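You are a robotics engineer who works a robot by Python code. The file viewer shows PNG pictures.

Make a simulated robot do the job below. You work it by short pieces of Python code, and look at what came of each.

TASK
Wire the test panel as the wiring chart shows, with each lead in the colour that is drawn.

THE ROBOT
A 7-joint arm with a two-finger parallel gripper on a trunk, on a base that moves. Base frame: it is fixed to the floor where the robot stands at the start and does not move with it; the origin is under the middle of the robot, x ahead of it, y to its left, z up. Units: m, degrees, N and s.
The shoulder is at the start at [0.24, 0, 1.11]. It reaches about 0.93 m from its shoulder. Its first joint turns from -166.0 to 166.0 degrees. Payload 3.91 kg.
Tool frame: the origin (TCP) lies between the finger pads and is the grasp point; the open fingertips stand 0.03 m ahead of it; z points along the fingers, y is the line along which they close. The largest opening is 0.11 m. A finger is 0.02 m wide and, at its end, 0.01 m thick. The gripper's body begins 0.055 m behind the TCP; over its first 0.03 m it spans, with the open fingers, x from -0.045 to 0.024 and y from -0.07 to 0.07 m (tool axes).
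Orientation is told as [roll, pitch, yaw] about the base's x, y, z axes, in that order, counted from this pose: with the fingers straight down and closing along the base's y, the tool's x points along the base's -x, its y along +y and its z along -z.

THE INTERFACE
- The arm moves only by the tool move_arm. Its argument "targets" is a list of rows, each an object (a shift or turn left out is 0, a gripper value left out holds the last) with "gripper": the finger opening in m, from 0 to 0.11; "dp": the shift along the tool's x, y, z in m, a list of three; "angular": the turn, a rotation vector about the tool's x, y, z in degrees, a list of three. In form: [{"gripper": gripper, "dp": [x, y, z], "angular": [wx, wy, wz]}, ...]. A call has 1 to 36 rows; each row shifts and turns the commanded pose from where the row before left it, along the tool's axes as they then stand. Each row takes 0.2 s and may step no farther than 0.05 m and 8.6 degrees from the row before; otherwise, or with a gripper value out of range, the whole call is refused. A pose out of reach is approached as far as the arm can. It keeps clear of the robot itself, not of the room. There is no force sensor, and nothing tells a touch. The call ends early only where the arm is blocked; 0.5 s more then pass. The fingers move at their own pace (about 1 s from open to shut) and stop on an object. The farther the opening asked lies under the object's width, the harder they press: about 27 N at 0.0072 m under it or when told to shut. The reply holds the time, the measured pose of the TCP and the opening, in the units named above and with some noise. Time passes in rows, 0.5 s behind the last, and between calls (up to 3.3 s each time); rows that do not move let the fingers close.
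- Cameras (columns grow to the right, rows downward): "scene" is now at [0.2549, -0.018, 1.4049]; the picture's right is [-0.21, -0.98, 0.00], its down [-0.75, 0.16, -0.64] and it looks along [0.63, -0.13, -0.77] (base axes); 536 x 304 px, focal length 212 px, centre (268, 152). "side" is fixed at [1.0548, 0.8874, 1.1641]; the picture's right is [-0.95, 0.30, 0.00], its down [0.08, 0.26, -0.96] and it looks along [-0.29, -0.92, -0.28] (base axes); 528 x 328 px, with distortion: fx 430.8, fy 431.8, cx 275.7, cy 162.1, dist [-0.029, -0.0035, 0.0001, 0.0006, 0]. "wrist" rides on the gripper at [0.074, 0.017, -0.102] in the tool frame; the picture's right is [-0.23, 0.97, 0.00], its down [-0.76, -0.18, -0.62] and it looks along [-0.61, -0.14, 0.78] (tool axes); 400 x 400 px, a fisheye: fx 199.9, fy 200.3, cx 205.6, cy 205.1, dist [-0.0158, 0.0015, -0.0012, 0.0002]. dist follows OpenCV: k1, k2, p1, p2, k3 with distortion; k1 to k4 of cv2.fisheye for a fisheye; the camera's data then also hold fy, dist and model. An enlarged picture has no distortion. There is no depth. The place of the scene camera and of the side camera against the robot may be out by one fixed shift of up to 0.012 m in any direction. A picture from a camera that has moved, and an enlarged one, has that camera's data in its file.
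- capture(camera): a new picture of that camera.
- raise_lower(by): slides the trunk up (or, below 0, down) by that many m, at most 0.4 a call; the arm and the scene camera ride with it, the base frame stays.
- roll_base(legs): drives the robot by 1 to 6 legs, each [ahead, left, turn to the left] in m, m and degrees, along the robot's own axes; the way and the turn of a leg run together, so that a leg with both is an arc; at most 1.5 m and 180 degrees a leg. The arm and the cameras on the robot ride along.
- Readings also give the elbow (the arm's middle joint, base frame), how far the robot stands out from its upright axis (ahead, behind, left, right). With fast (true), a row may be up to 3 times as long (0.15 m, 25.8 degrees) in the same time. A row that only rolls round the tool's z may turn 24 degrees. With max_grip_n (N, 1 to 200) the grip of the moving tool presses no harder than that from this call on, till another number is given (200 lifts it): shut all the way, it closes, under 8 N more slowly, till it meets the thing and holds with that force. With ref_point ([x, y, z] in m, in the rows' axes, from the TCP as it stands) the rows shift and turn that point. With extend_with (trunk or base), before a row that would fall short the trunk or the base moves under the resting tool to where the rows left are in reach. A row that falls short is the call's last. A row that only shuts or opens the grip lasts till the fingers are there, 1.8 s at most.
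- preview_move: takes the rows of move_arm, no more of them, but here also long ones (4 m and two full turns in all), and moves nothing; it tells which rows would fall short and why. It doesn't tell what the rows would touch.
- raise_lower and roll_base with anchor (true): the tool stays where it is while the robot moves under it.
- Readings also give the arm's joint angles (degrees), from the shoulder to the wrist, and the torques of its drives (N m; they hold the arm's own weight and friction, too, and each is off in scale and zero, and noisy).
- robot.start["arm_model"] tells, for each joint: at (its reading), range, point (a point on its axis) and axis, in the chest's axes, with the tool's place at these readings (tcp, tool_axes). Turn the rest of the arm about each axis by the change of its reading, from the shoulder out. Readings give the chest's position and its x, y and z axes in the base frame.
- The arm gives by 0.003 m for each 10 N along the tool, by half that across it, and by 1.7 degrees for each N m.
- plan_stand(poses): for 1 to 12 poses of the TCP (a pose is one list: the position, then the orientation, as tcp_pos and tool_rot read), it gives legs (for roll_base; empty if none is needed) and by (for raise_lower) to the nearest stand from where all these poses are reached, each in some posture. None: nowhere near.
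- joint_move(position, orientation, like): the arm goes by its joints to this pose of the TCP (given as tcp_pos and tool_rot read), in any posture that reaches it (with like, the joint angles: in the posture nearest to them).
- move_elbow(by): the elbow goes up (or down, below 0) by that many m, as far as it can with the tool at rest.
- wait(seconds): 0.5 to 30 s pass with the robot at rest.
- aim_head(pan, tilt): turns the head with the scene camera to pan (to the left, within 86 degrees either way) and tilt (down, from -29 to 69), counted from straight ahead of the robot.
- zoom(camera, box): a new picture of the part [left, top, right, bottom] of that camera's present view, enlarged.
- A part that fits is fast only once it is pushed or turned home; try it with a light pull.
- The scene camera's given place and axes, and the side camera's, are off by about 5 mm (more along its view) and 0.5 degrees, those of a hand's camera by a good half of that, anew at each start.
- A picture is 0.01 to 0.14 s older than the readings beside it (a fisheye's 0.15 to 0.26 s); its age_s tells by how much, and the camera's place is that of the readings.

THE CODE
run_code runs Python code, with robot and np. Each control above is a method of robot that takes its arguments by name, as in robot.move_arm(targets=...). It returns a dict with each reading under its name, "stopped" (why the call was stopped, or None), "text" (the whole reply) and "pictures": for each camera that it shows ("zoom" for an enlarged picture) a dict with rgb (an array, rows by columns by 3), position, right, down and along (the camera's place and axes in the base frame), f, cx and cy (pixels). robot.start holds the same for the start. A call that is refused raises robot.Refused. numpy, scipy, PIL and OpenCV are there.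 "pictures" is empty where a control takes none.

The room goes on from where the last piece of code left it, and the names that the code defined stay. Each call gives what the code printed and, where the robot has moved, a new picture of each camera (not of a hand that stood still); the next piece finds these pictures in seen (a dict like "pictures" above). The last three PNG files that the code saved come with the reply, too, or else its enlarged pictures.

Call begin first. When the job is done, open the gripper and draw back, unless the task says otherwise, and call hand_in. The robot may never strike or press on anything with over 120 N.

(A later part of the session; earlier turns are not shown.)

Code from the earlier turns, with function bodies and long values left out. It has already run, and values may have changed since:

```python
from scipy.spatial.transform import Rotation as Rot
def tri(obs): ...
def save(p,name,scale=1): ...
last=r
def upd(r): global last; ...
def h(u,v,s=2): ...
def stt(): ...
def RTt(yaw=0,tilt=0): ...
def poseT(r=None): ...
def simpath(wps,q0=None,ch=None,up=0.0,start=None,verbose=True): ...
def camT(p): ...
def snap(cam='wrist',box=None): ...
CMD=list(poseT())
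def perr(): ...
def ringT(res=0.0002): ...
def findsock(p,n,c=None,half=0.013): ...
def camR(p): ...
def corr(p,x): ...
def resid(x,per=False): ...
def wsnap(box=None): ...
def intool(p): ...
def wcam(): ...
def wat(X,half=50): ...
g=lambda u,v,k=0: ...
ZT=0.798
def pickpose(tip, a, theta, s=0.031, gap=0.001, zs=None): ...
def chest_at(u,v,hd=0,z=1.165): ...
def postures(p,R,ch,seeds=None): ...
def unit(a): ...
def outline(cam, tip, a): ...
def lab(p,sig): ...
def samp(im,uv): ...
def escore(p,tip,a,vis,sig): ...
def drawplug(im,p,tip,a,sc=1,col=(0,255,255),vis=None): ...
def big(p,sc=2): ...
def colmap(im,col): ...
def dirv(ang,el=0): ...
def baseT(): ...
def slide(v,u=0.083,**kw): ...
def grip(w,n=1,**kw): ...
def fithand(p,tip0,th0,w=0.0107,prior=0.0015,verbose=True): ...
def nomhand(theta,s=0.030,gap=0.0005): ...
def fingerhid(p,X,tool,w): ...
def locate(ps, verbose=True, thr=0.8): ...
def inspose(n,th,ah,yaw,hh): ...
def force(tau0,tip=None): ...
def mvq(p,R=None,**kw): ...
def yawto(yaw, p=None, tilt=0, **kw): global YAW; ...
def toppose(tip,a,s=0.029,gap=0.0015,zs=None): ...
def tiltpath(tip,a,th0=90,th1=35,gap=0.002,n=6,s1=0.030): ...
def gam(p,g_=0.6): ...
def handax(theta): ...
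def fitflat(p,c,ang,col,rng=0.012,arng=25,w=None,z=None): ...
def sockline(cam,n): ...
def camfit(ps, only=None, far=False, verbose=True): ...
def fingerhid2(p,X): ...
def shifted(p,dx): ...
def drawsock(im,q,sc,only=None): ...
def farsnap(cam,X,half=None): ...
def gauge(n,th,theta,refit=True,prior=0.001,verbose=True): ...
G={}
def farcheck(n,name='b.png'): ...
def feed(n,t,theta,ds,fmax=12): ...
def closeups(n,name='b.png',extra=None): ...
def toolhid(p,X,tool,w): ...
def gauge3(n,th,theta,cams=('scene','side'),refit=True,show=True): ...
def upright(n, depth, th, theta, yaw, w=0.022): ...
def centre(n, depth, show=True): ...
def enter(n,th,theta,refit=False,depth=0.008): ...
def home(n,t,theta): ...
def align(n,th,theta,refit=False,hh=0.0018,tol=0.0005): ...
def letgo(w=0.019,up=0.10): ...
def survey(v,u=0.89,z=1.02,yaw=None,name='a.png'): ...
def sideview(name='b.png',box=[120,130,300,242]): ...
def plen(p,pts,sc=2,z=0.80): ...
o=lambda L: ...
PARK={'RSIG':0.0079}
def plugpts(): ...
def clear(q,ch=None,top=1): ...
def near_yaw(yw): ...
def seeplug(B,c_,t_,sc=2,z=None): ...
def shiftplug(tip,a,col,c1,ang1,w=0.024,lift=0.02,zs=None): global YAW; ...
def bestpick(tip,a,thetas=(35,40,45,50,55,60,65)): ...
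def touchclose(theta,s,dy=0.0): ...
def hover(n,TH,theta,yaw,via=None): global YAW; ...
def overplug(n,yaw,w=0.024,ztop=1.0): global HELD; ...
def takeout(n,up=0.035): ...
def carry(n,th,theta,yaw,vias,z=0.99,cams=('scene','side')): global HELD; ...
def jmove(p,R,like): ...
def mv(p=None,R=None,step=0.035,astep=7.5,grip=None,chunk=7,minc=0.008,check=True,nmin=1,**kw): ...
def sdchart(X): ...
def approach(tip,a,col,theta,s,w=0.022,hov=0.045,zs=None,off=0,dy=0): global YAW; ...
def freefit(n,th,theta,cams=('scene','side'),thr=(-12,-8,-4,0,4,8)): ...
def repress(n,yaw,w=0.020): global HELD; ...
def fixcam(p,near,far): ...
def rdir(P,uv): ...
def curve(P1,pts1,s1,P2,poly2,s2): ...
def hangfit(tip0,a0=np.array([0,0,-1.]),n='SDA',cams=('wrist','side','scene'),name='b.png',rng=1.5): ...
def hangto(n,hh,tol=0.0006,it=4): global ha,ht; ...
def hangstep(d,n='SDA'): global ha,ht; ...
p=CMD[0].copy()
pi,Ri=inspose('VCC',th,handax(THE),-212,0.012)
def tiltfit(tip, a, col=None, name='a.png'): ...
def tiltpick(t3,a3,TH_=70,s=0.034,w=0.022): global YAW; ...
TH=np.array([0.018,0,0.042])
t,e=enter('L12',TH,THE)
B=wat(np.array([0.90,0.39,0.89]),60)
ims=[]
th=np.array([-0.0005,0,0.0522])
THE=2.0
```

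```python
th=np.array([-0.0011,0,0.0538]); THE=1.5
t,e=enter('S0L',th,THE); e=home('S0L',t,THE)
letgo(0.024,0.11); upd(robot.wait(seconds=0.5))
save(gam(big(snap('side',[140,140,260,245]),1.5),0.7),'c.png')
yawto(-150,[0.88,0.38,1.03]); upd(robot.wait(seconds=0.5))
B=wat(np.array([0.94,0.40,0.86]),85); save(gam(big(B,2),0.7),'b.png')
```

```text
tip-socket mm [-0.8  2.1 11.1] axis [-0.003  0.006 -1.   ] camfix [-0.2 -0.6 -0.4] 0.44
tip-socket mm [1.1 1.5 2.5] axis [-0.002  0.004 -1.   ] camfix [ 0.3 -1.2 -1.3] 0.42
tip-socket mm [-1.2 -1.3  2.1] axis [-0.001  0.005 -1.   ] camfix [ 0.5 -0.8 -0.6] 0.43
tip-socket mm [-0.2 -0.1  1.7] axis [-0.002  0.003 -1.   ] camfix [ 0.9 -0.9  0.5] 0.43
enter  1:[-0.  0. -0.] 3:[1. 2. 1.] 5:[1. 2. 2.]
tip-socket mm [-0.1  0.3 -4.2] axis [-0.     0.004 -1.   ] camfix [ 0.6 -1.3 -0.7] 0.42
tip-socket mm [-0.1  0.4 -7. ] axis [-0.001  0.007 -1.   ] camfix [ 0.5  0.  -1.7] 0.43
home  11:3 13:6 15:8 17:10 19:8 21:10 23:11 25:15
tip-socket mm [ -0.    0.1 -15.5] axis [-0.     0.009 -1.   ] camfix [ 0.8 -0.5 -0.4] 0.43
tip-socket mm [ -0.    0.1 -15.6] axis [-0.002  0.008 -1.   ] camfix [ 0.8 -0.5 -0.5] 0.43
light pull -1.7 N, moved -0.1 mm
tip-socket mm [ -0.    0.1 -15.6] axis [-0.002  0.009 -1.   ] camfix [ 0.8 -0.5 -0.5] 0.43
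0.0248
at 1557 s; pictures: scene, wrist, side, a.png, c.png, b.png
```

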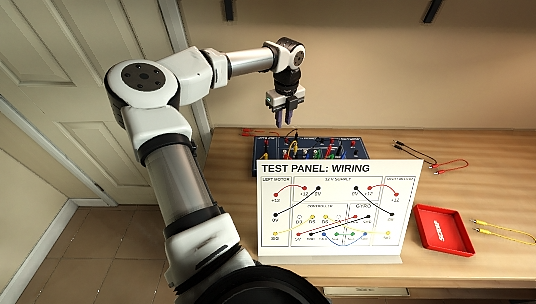

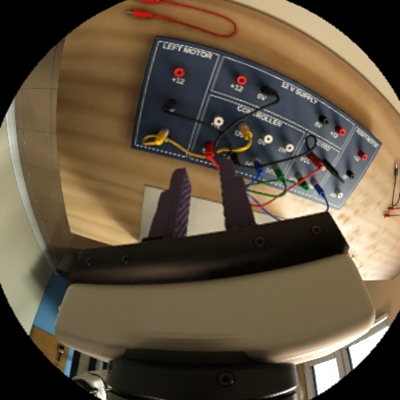

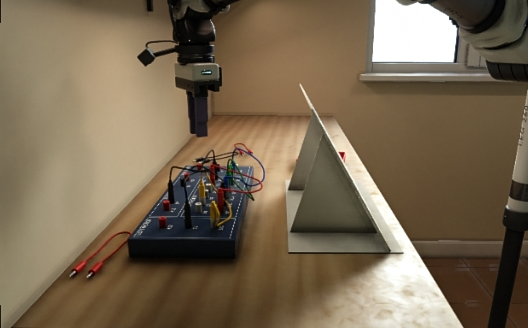

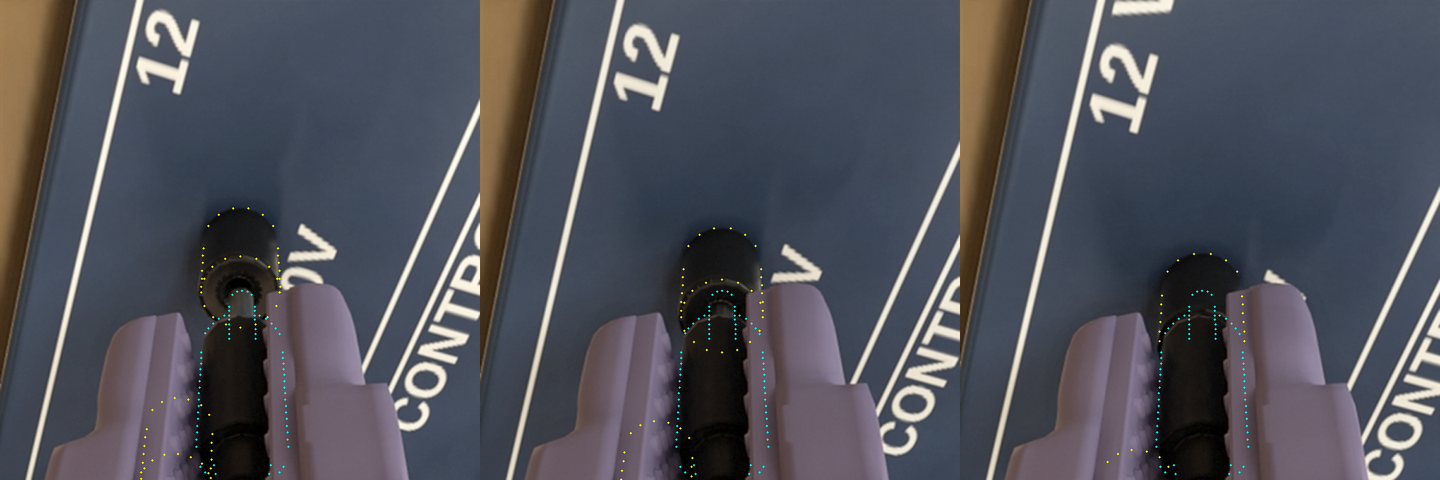

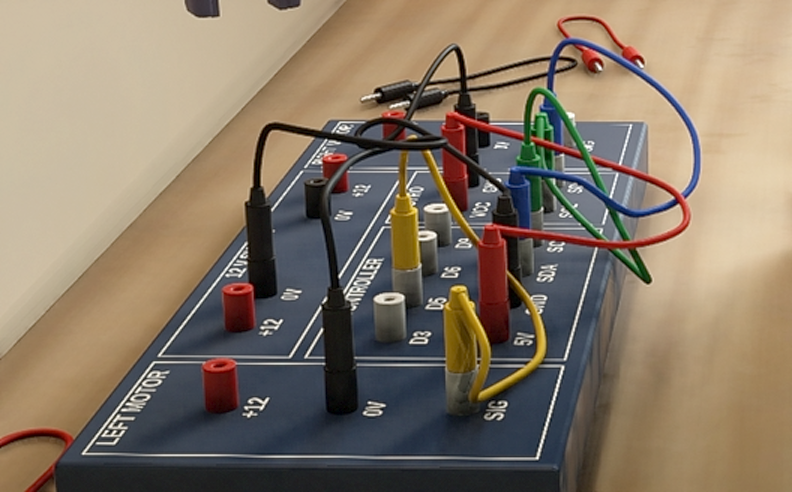

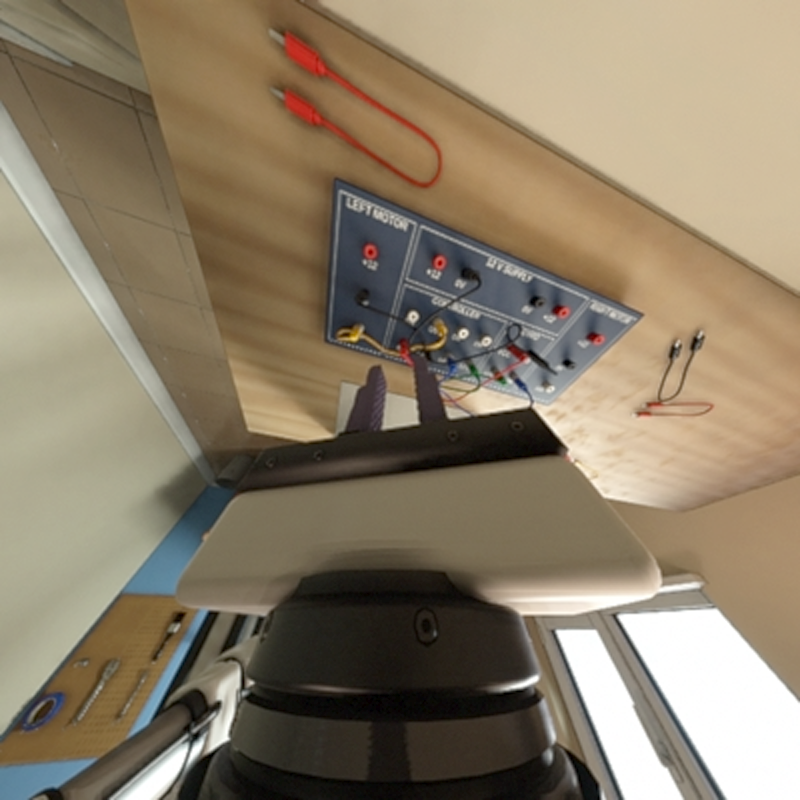

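```python
def rolled(yaw,roll,ax): return Rot.from_rotvec(np.radians(roll)*np.array(ax)).as_matrix()@RTt(yaw)
yawto(-100,[0.93,0.53,1.0],grip=0.019); mv([0.97,0.52,0.93]); upd(robot.wait(seconds=0.5))
B=wat(np.array([1.045,0.54,0.804]),40); tip,a=fitflat(B,np.array([1.0345,0.536,0.804]),84,'r',rng=0.008); t2,a2=fitflat(B,np.array([1.0645,0.534,0.804]),84,'r',rng=0.008)
save(gam(drawplug(drawplug(big(B,1.5),B,tip,a,1.5),B,t2,a2,1.5),0.8),'b.png')
an=np.degrees(np.arctan2(a[1],a[0]))
for roll in (12,15,18):
    R=rolled(an-180,-roll,a); c=tip-0.029*a; ed=np.array([0,0,0.])
    lo=min((R@np.array([0,y,0.03]))[2] for y in (-0.019,0.019))
    pp=c-R[:,2]*0.027; pp=pp+R[:,2]*(pp[2]+lo-ZT-0.0005)/-R[2,2]
    r=simpath([(pp-R[:,2]*0.08,R),(pp,R)],verbose=False); print(roll,R[:,2],pp,r[1][0],'grasp depth %.4f'%(0.03-(c-pp)@R[:,2]))
```

```text
fitflat edge 0.40 tip [1.038  0.5651 0.804 ] ang 84.9
fitflat edge 0.41 tip [1.0679 0.5625 0.804 ] ang 85.0
12 [ 0.2071 -0.0186 -0.9781] [1.0295 0.5368 0.8318] (-0.003, 'wall', 'body') grasp depth 0.0016
15 [ 0.2578 -0.0232 -0.9659] [1.0278 0.5369 0.8324] (0.002, 'wall', 'body') grasp depth 0.0006
18 [ 0.3078 -0.0277 -0.9511] [1.0261 0.5371 0.8329] (0.007, 'wall', 'body') grasp depth -0.0004
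at 1561 s; pictures: scene, wrist, side, b.png
```

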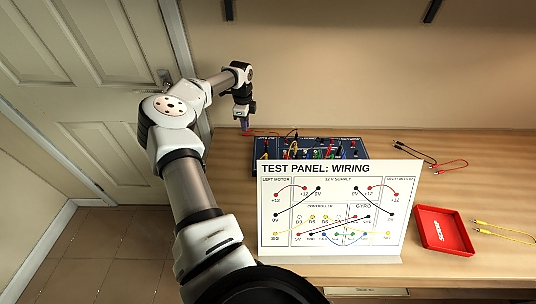

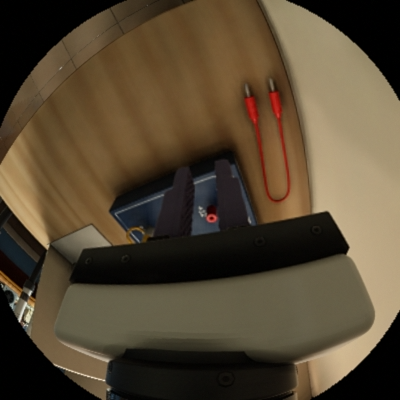

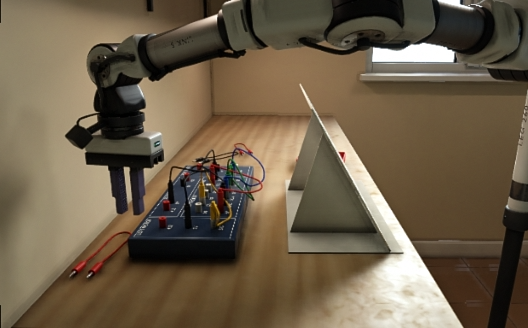

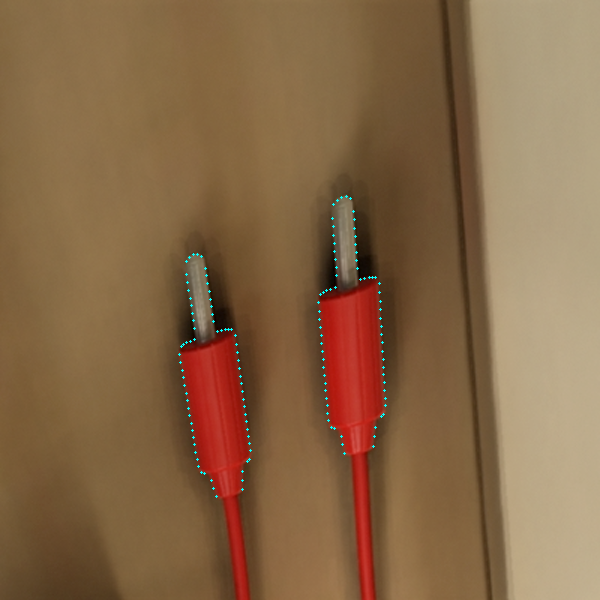

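```python
THE=65; S_=0.035; W_=0.10
def widepose(tip,a):
    pp,Rp,yw=pickpose(tip,a,THE,s=S_); return pp-Rp[:,1]*(W_/2-0.0095),Rp,yw
pp,Rp,yw=widepose(tip,a); print(Rp[:,1]); r=simpath([(pp+[0,0,0.08],Rp),(pp,Rp)],up=0.1)
YAW=near_yaw(yw); mv(pp+[0,0,0.07],Rp,grip=W_); mv(pp+[0,0,0.02],Rp,step=0.015,minc=0.004); upd(robot.wait(seconds=0.5)); print(perr(),clear(last['joint angles'],top=3))
A=wat(tip-0.025*a,45); tip,a=fitflat(A,tip-0.029*a,85,'r',w=last['width'],rng=0.008); im=gam(drawplug(big(A,1.5),A,tip,a,1.5),0.8)
P_,R_=A['tool']; print('plug y in tool',(R_.T@(tip-0.029*a-P_)).round(4),last['width'])
save(im,'a.png'); sideview('c.png',[50,150,230,310])
```

```text
[ 0.996  -0.0896  0.    ]
  sim [0.994 0.53  0.91 ] (0.021, 'wall', 'body') err 0.0000 lim 6 [ -18.  107.  141.   56.   68.   71. -114.] elb [0.66 0.53 1.24]
  sim [0.994 0.53  0.83 ] (0.021, 'wall', 'body') err 0.0000 lim 0 [ -14.   99.  147.   51.   67.   65. -115.] elb [0.68 0.51 1.19]
(array([-1.3,  3.5,  5.5]), array([-0.28,  0.21,  0.02])) [(0.022, 'wall', 'body'), (0.04, 'plugs', 'body'), (0.049, 'panel', 'body')]
fitflat edge 0.41 tip [1.038  0.5655 0.804 ] ang 85.1
plug y in tool [-0.0156  0.0423  0.0498] 0.1
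at 1564 s; pictures: scene, wrist, side, a.png, c.png
```

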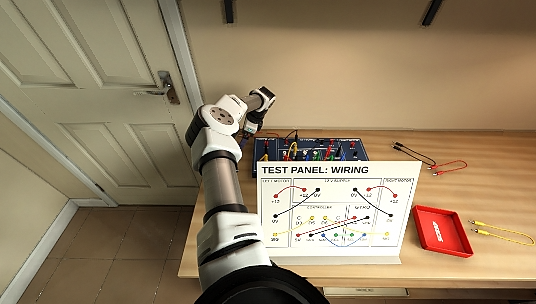

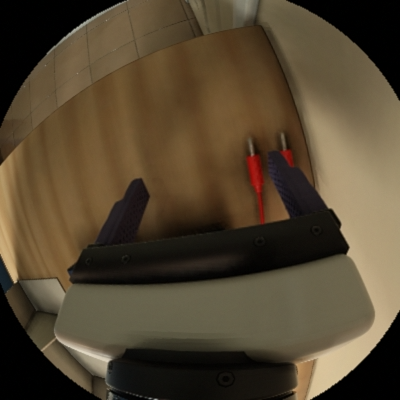

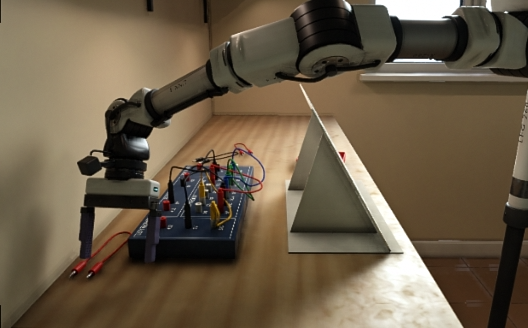

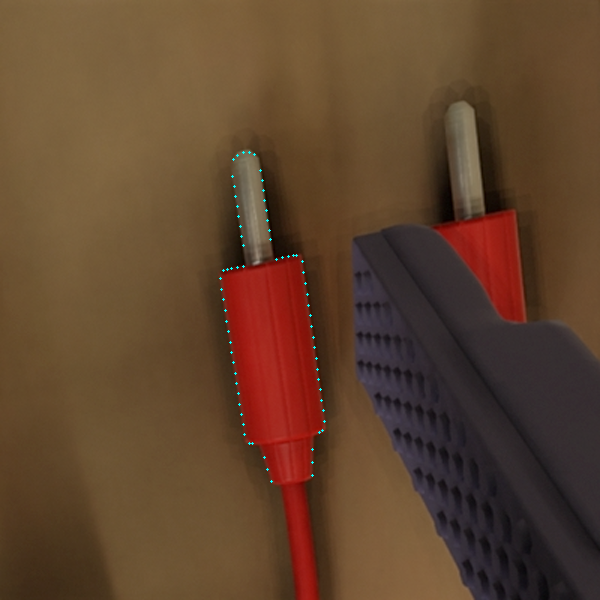

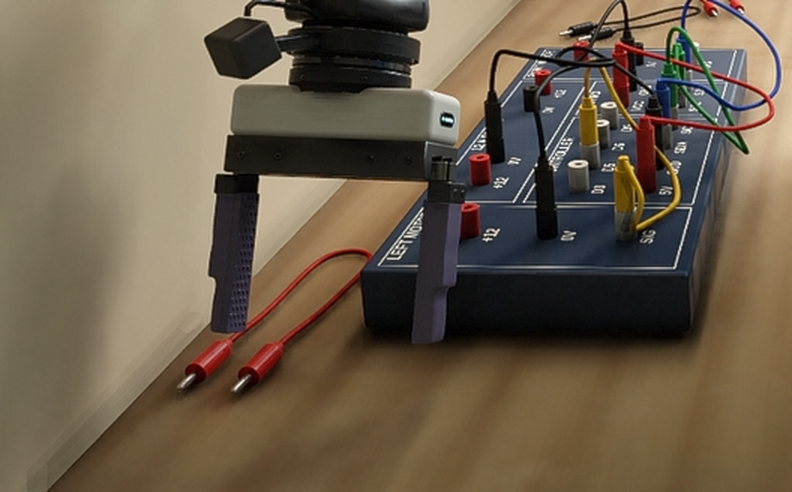

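```python
pp,Rp,yw=widepose(tip,a)
mv(pp+[0,0,0.008]+Rp[:,1]*0.001,Rp,step=0.008,minc=0.003); upd(robot.wait(seconds=0.5))
A=wat(tip-0.025*a,45); t_,a_=fitflat(A,tip-0.029*a,85,'r',w=last['width'],rng=0.006); P_,R_=A['tool']; y=(R_.T@(t_-0.029*a_-P_)); print('plug in tool',y.round(4),perr())
im1=gam(drawplug(big(A,1.1),A,t_,a_,1.1),0.8); assert 0.0375<y[1]<0.0435
tau0=np.array(last['joint torques']); s=''
for k in range(14):
    mvq(CMD[0]-[0,0,0.0012]); F=force(tau0); s+=' %.1f'%F[2]
    if F[2]>3.2: break
lowz=(poseT()[0]+poseT()[1]@np.array([-0.01,0,0.03]))[2]; print(s,'corner z',lowz); assert lowz<0.802
mvq(CMD[0]+[0,0,0.002])
for w in (0.085,0.07,0.055,0.04,0.028): grip(w)
upd(robot.wait(seconds=0.5)); A=wsnap([165,110,255,200]); save(np.hstack([im1,gam(big(A,1.1),0.8)]),'a.png'); sideview('c.png',[50,150,230,310])
```

```text
fitflat edge 0.42 tip [1.0365 0.5667 0.804 ] ang 85.0
plug in tool [-0.0083  0.0397  0.0364] (array([-1.5,  3.2,  2.3]), array([-0.28,  0.21, -0.18]))
 0.6 -0.5 0.1 0.3 -0.0 2.8 3.3 corner z 0.7999721962982653
at 1577 s; pictures: scene, wrist, side, a.png, c.png
```

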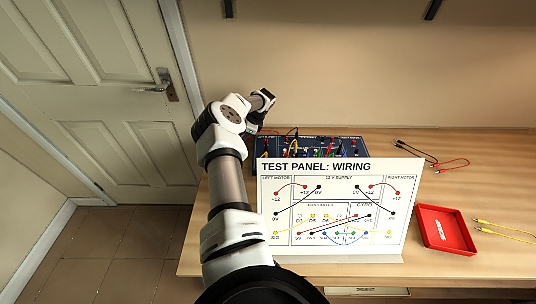

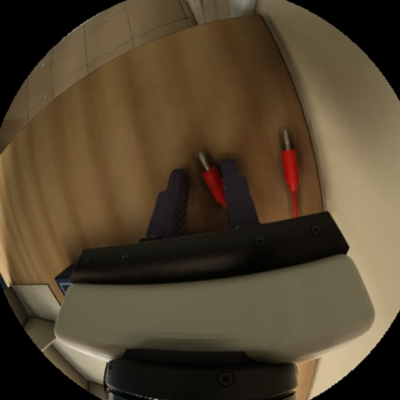

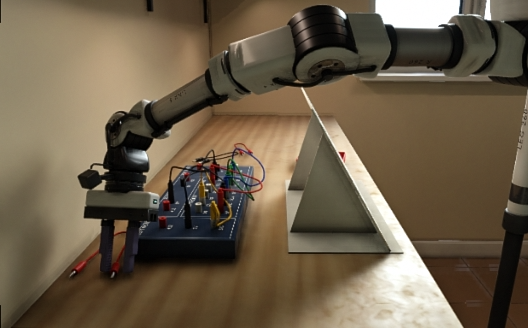

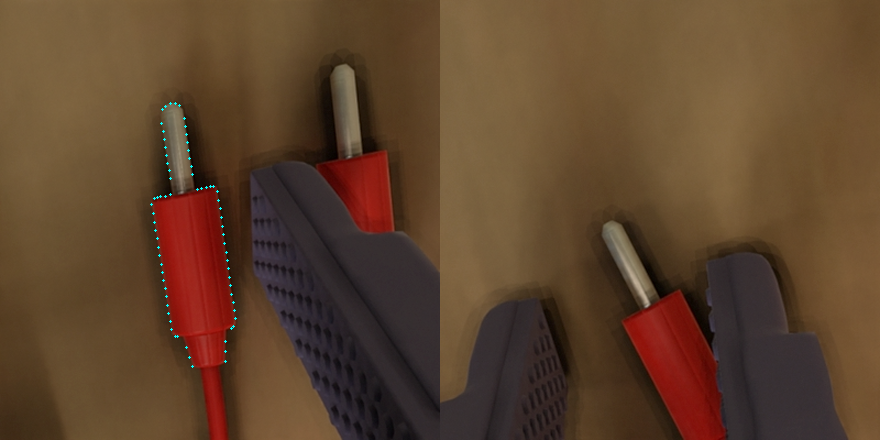

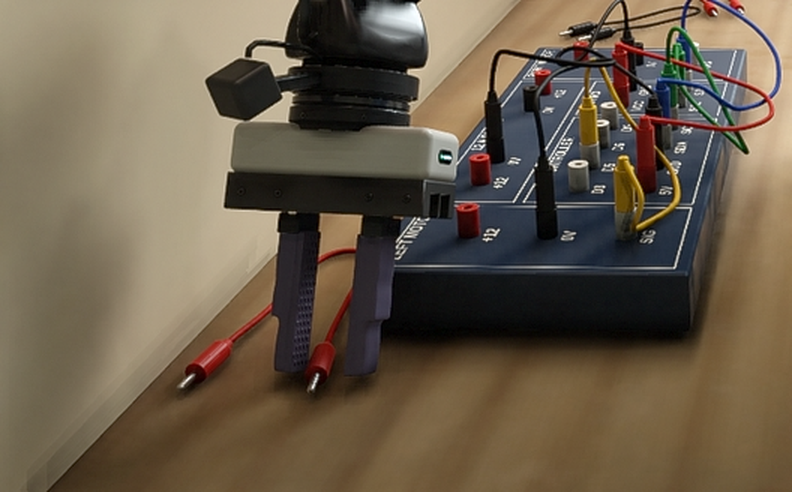

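```python
tip,a=seeplug(A,((675-440)/1.1,375/1.1),((608-440)/1.1,222/1.1),sc=1)
tip,a=fitflat(A,tip-0.029*a,np.degrees(np.arctan2(a[1],a[0])),'r',w=last['width'],rng=0.005)
P_,R_=poseT(); d=R_.T@(tip-(S_-0.003)*a-P_)-(nomhand(THE,S_)-(S_-0.003)*handax(THE)); print(d*1e3)
ah=unit(R_@handax(THE)*[1,1,0]); sl=d@handax(THE); print('slide',sl)
mvq(CMD[0]+ah*sl+[0,0,0.002]); print(perr())
TH=touchclose(THE,S_,0); stt()
```

```text
plug at [0.9999 0.5355 0.804 ] heading 97
fitflat edge 0.40 tip [0.996  0.5643 0.804 ] ang 101.4
[-5.5355  5.84    0.9493]
slide -0.004615637998182361
(array([-1.1,  0.8,  0.5]), array([-0.3 ,  0.03, -0.07]))
touch  1.1 0.9 0.2 1.2 1.3 0.4 1.5 w 0.0108 0.011
fithand 0.392 [-6.22  0.03  1.05 -0.1  -0.08] tip [ 0.0188 -0.0002  0.0362] theta 67.1
fithand 0.325 [-6.56  0.39 -0.13 -0.13 -0.09] tip [ 0.0182 -0.0002  0.0368] theta 64.7
w 0.011
TH [0.0183 0.     0.0371] slide mm -6.4
t 1585.7 T tcp [0.9942 0.5292 0.8811] z [ 0.039  0.418 -0.908] x [0.078 0.904 0.419] w 0.011 q [-21.3, 101.9, 130.6, 56.0, 79.2, 74.8, -116.1] elb [0.664 0.545 1.201] wr [0.986 0.442 1.067]
at 1586 s; pictures: scene, wrist, side, c.png
```

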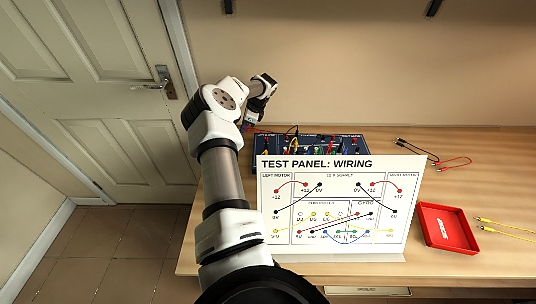

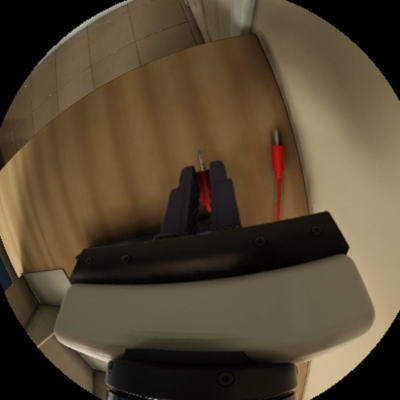

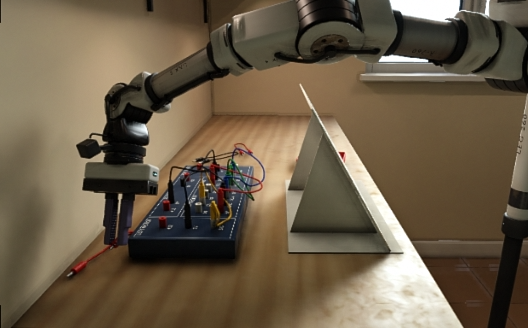

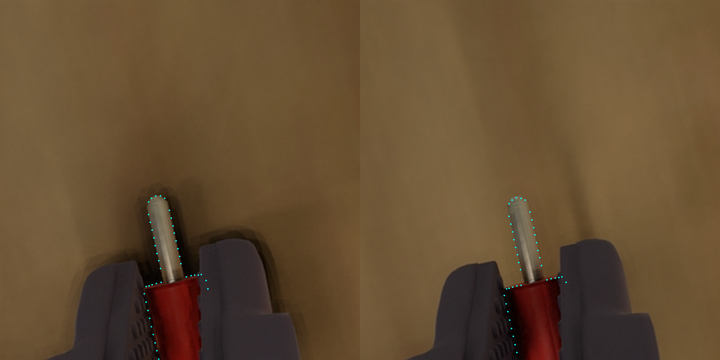

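```python
mv([0.97,0.54,0.96],RTt(YAW,-10),step=0.025); yawto(-90,[0.92,0.58,1.02],tilt=15,step=0.025)
mv([0.87,0.61,1.09],RTt(-90,45),step=0.02); mv([0.84,0.615,1.155],RTt(-90,60),step=0.015); upd(robot.wait(seconds=2)); stt(); print(clear(last['joint angles'],top=2))
S1=snap('side',[110,160,290,300]); S2=snap('scene',[170,90,280,200]); save(gam(big(S1,1.5),0.8),'a.png'); save(gam(big(S2,1.5),0.8),'b.png')
```

```text
pose err mm [-3.7  5.3  0.2] deg [-0.    0.    0.04]
t 1594.4 T tcp [0.8389 0.6189 1.1567] z [ 0.001 -0.869 -0.495] x [ 0.003  0.495 -0.869] w 0.011 q [-69.3, 99.7, 88.3, 68.3, 21.3, 92.7, -94.1] elb [0.482 0.76  1.221] wr [0.839 0.798 1.257]
[(0.105, 'shelf', 'wrist'), (0.168, 'br1', 'body')]
at 1594 s; pictures: scene, wrist, side, a.png, b.png
```

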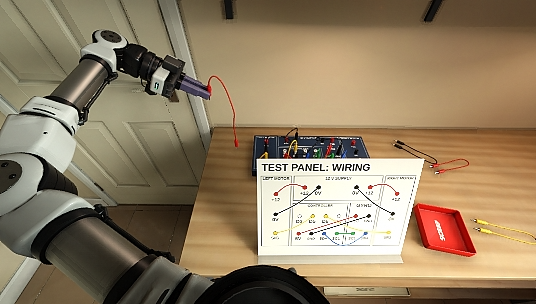

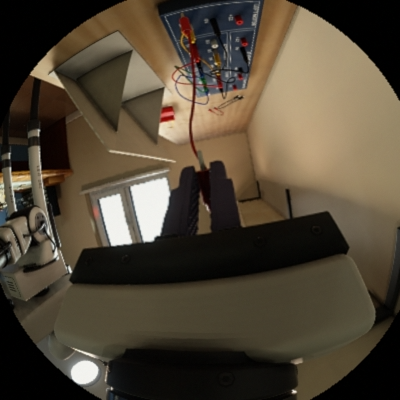

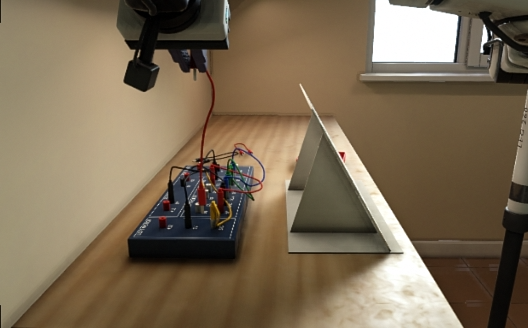

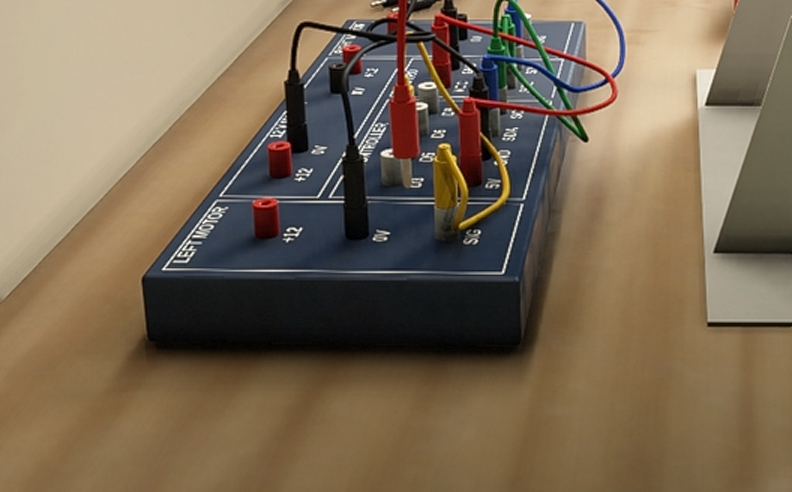

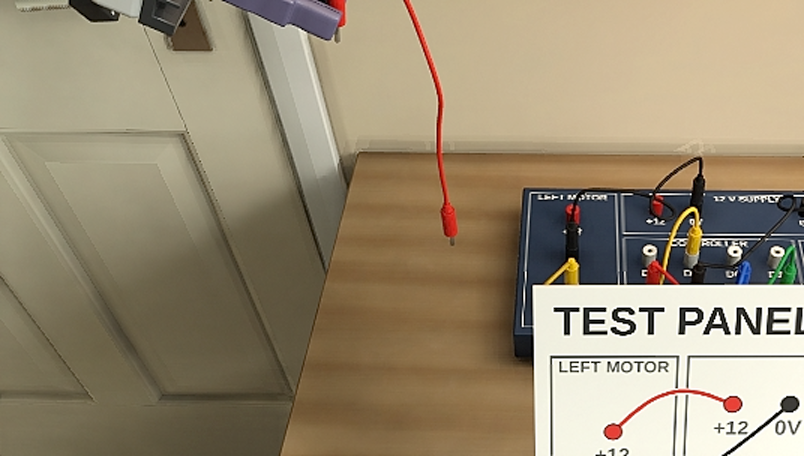

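```python
Sc1=fixcam(S1,['L12','S12L'],True); Sc2=fixcam(S2,['L12','D3','S12L','D6','D9'],True)
X,r=tri([(Sc1,h(407,186,1.5)),(Sc2,h(452,245,1.5))]); off=X-poseT()[0]; print(X,r,off)
assert abs(off[2]+0.26)<0.04 and r[0]<0.004
land=np.array([0.93,0.61,0.799])
mv(land-off+[0,0,0.02],step=0.012); upd(robot.wait(seconds=1.5))
mv(land-off+[0,0,-0.004],step=0.006); p=CMD[0].copy(); print(p)
mv(p+[0.003,-0.03,-0.012],step=0.008); mv(p+[0.006,-0.07,-0.04],step=0.01); upd(robot.wait(seconds=0.5)); A=gam(snap('side',[80,180,260,328]),0.8)
pi,Ri=inspose('L12',TH,handax(THE),-90,0.012)
mv([0.945,0.54,0.98],Ri,step=0.02); mv(pi+[0,0.005,0.03],Ri,step=0.02); mv(pi,Ri,step=0.015); stt(); print(clear(last['joint angles'],top=2))
e,t,a,im=gauge3('L12',TH,THE,refit=False)
print('3-view tip in hand',G['Rt'].T@(G['tipw']-G['Pt']),'theta %.1f'%np.degrees(np.arcsin((G['Rt'].T@G['axw'])[0])))
save(np.hstack([A,gam(snap('side',[80,180,260,328]),0.8)]),'c.png',1.2)
```

```text
camfix [ 1.   0.4 10. ] 0.47
camfix [-5.2 -8.6  6.3] 0.5
[0.8486 0.543  0.908 ] [0.0001, 0.0001] [ 0.0097 -0.0759 -0.2487]
Traceback (most recent call last):
  File "code190", line 5, in <module>
    mv(land-off+[0,0,0.02],step=0.012); upd(robot.wait(seconds=1.5))
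    ~~^^^^^^^^^^^^^^^^^^^^^^^^^^^^^^^^
  File "code77", line 10, in mv
    if res[0][0]<minc or res[1]>0.003: raise RuntimeError('unsafe path %s'%(res,))
                                       ^^^^^^^^^^^^^^^^^^^^^^^^^^^^^^^^^^^^^^^^^^^
RuntimeError: unsafe path ((0.101, 'wall', 'body'), np.float64(0.008426645095652096), np.float64(1.6850833327928285), array([-43.6567,  90.0754,  83.5901,  16.6041,  38.4482, 113.3149, -77.4407]))
at 1594 s; pictures: none, as the robot has not moved
```

```python
land=np.array([0.895,0.60,0.799])
r=simpath([(land-off+[0,0,0.02],CMD[1]),(land-off,CMD[1])])
mv(land-off+[0,0,0.02],step=0.012); upd(robot.wait(seconds=1.5))
mv(land-off+[0,0,-0.004],step=0.006); p=CMD[0].copy(); print(p)
mv(p+[0.006,-0.03,-0.012],step=0.008); mv(p+[0.015,-0.07,-0.04],step=0.01); upd(robot.wait(seconds=0.5)); A=gam(snap('side',[80,180,260,328]),0.8)
pi,Ri=inspose('L12',TH,handax(THE),-90,0.012)
mv([0.935,0.54,0.98],Ri,step=0.02); mv(pi+[0,0.005,0.03],Ri,step=0.02); mv(pi,Ri,step=0.015); stt(); print(clear(last['joint angles'],top=2))
e,t,a,im=gauge3('L12',TH,THE,refit=False)
print('3-view tip in hand',G['Rt'].T@(G['tipw']-G['Pt']),'theta %.1f'%np.degrees(np.arcsin((G['Rt'].T@G['axw'])[0])))
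save(np.hstack([A,gam(snap('side',[80,180,260,328]),0.8)]),'c.png',1.2)
```

```text
sim [0.885 0.676 1.068] (0.13, 'wall', 'body') err 0.0000 lim 12 [-57.  92.  94.  42.  27. 103. -82.] elb [0.55 0.72 1.17]
  sim [0.885 0.676 1.048] (0.13, 'wall', 'body') err 0.0000 lim 13 [-57.  91.  94.  42.  28. 102. -80.] elb [0.55 0.72 1.16]
[0.8853 0.6759 1.0437]
t 1607.9 T tcp [0.9431 0.4697 0.9   ] z [-0.001 -0.906 -0.423] x [ 0.003  0.423 -0.906] w 0.011 q [-45.2, 75.6, 95.6, 50.4, 31.0, 78.3, -80.4] elb [0.594 0.663 1.072] wr [0.945 0.655 0.987]
[(0.054, 'table', 'cam'), (0.067, 'plugs', 'body')]
tip-socket mm [-2.1  5.7  9.6] axis [ 0.002  0.    -1.   ] camfix [-0.1  1.6 -2.4] 0.43
  3-view [-2.2  4.4  9.5] axis [ 0.002  0.032 -0.999] bias [-0.2 -1.3 -0.1  0.9] [('scene', 35)]
3-view tip in hand [ 0.0178 -0.0002  0.0384] theta 66.8
at 1608 s; pictures: scene, wrist, side, b.png, c.png
```

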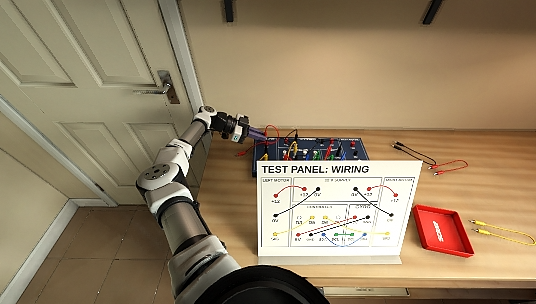

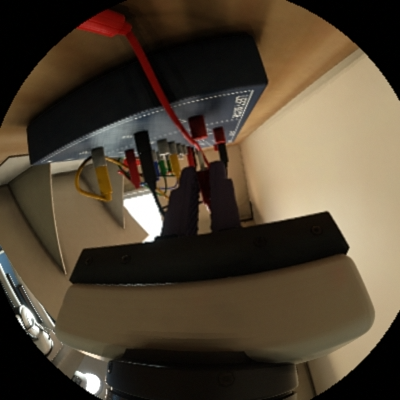

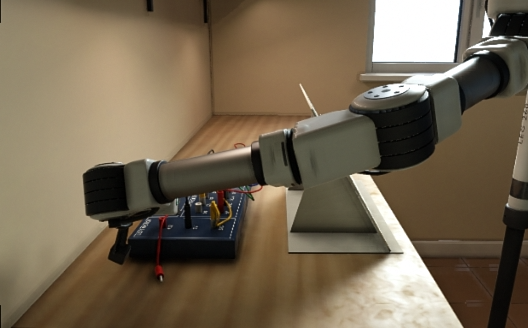

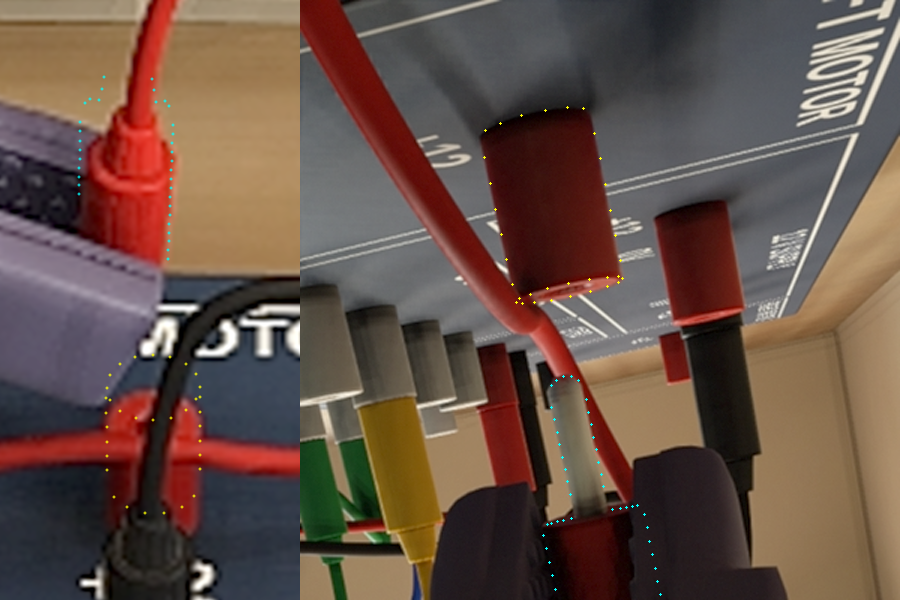

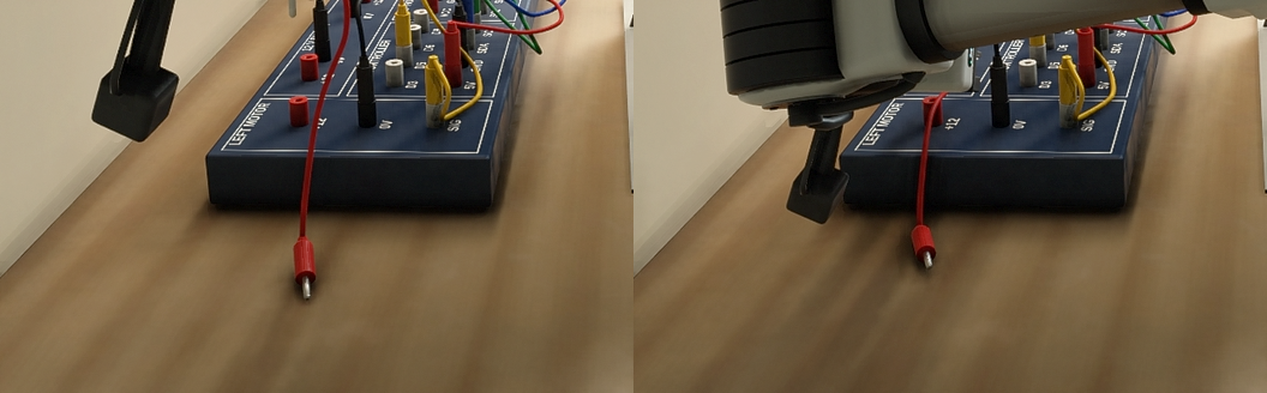

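```python
TH=np.array([0.0179,0,0.0383]); THE=65.5; t,e=enter('L12',TH,THE,depth=0.0075); PARK['L12']=-e[2]; print(PARK)
letgo(0.024,0.11)
yawto(-110,[0.91,0.42,1.03]); upd(robot.wait(seconds=0.5))
B=wat(np.array([0.94,0.44,0.87]),60); save(gam(big(B,2),0.7),'b.png'); save(gam(snap('side',[120,150,240,300]),0.7),'c.png',1.5)
```

```text
tip-socket mm [-2.   4.6  9.7] axis [ 0.002  0.009 -1.   ] camfix [-0.1  1.8 -2.3] 0.44
tip-socket mm [ 0.5 -0.5  2.5] axis [ 0.001  0.007 -1.   ] camfix [ 0.5  2.3 -2.6] 0.41
tip-socket mm [ 0.4 -0.3  0.7] axis [ 0.001  0.009 -1.   ] camfix [ 1.   1.6 -2.9] 0.41
enter  1:[-0.  0.  0.] 3:[ 1. -1.  1.] 5:[ 2. -2.  1.]
tip-socket mm [ 0.1 -1.6 -4. ] axis [ 0.003  0.005 -1.   ] camfix [ 0.4  1.1 -2.9] 0.40
tip-socket mm [ 0.1 -1.7 -5.4] axis [ 0.004  0.005 -1.   ] camfix [ 0.4  1.7 -2.9] 0.39
tip-socket mm [ 0.1 -1.5 -7. ] axis [ 0.007 -0.002 -1.   ] camfix [ 1.2  1.6 -1.8] 0.39
{'L12': np.float64(0.007041338660852436)}
0.0236
at 1624 s; pictures: scene, wrist, side, a.png, b.png, c.png
```

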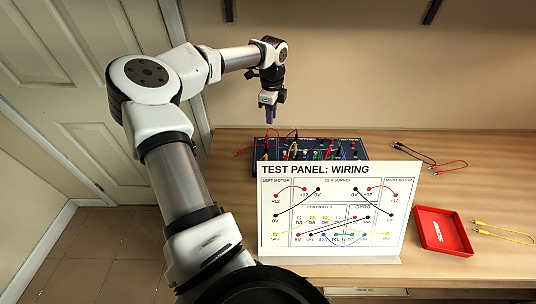

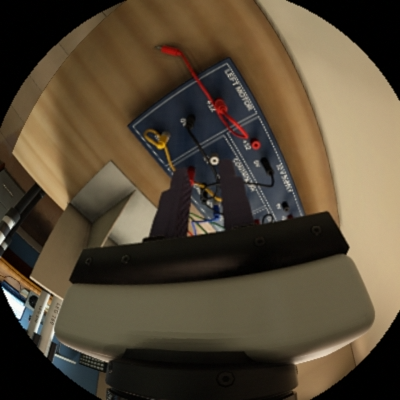

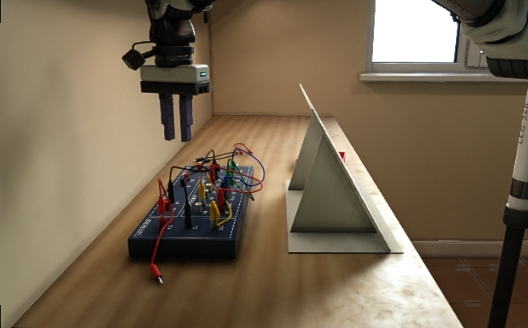

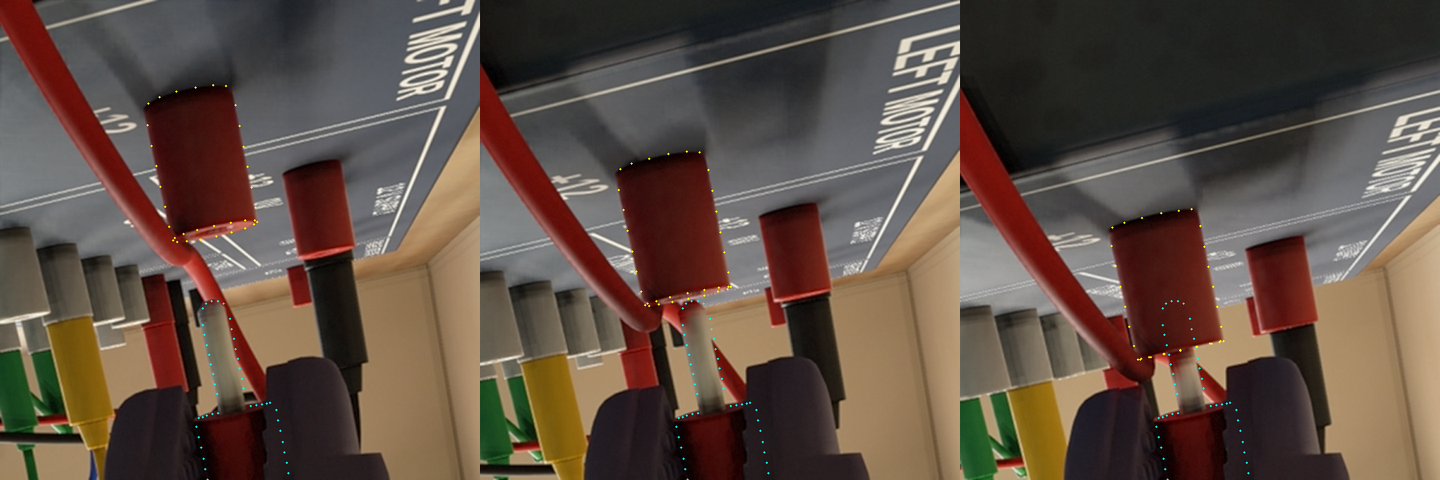

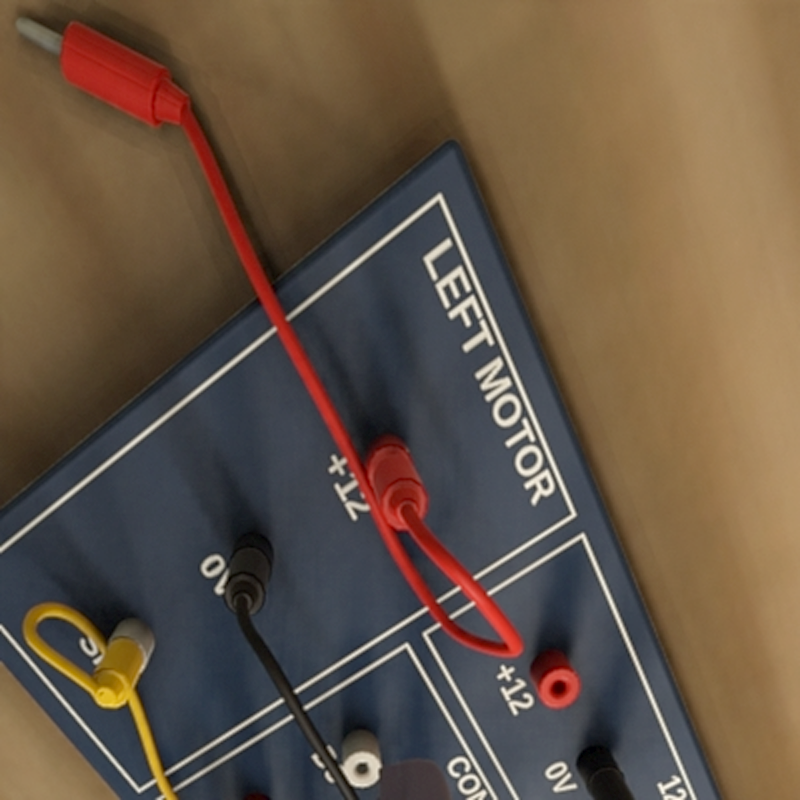

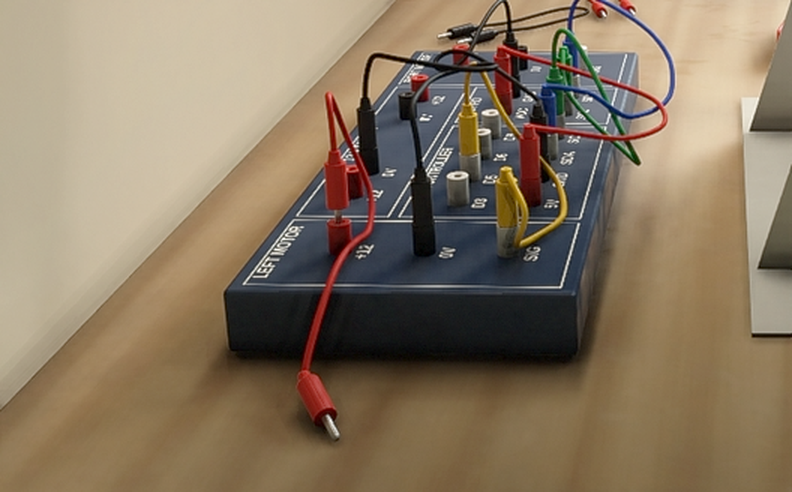

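```python
overplug('L12',-85); stt(); print(clear(last['joint angles'],top=2))
th,THE=takeout('L12')
carry('S12L',th,THE,-280,[(-130,[0.945,0.43,0.975]),(-200,[0.945,0.40,0.98]),(-260,[0.957,0.37,0.97])],z=0.96)
save(gam(snap('side',[110,150,240,300]),0.7),'a.png',1.5)
```

```text
tip-socket mm [-0.6  5.7 23.7] axis [-0.003 -0.004 -1.   ] camfix [ 0.3  1.4 -0.4] 0.40
tip-socket mm [-0.7 -2.1 -7.8] axis [-0.004 -0.005 -1.   ] camfix [ 1.8  1.1 -1.8] 0.38
tip-socket mm [ 0.2 -0.1 -7.7] axis [-0.001 -0.004 -1.   ] camfix [ 1.1 -0.1 -1.3] 0.39
tip-socket mm [ 0.9  1.1 -6.5] axis [-0.003 -0.004 -1.   ] camfix [ 0.5  1.7 -1. ] 0.39
t 1631.1 T tcp [0.9429 0.4383 0.9008] z [-0.001 -0.005 -1.   ] x [-0.078  0.997 -0.005] w 0.0236 q [-32.4, 99.8, 114.0, 71.6, 72.0, 71.0, -128.9] elb [0.642 0.603 1.214] wr [0.943 0.439 1.106]
[(0.028, 'plugs', 'body'), (0.065, 'plugs', 'neck')]
0.0108 0.0108
tip-socket mm [ 1.  -0.3 -6.9] axis [ 0.003 -0.003 -1.   ] camfix [ 1.2  1.3 -0.5] 0.39
pull  [ 1. -1. -1.] [-3.  0.  0.] [-3.  0.  0.] [-3.  0.  1.] [-3.  0.  1.]
fithand 0.300 [-2.8  -0.52  2.12  0.07  0.01] tip [0.0021 0.0001 0.0512] theta 4.2
from socket [0.0004 0.     0.0541] -> tip [0.0009 0.     0.0538] theta 4.2
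t 1647.4 T tcp [0.9555 0.3571 0.9213] z [ 0.015  0.065 -0.998] x [-0.172 -0.983 -0.066] w 0.0108 q [-18.6, 105.5, 123.4, 66.6, 64.3, 69.2, 61.0] elb [0.664 0.526 1.248] wr [0.953 0.343 1.125]
[(0.047, 'plugs', 'body'), (0.057, 'wall', 'body')]
tip-socket mm [-2.4  1.7 11.8] axis [ 0.003 -0.005 -1.   ] camfix [-1.1 -2.4 -0.2] 0.43
  3-view [-2.4  1.3 12.7] axis [ 0.009  0.026 -1.   ] bias [-0.  -0.4  0.9 -0.9] [('side', 54)]
3-view tip in hand [ 0.0012 -0.0001  0.0529] theta 2.4
at 1648 s; pictures: scene, wrist, side, c.png, b.png, a.png
```

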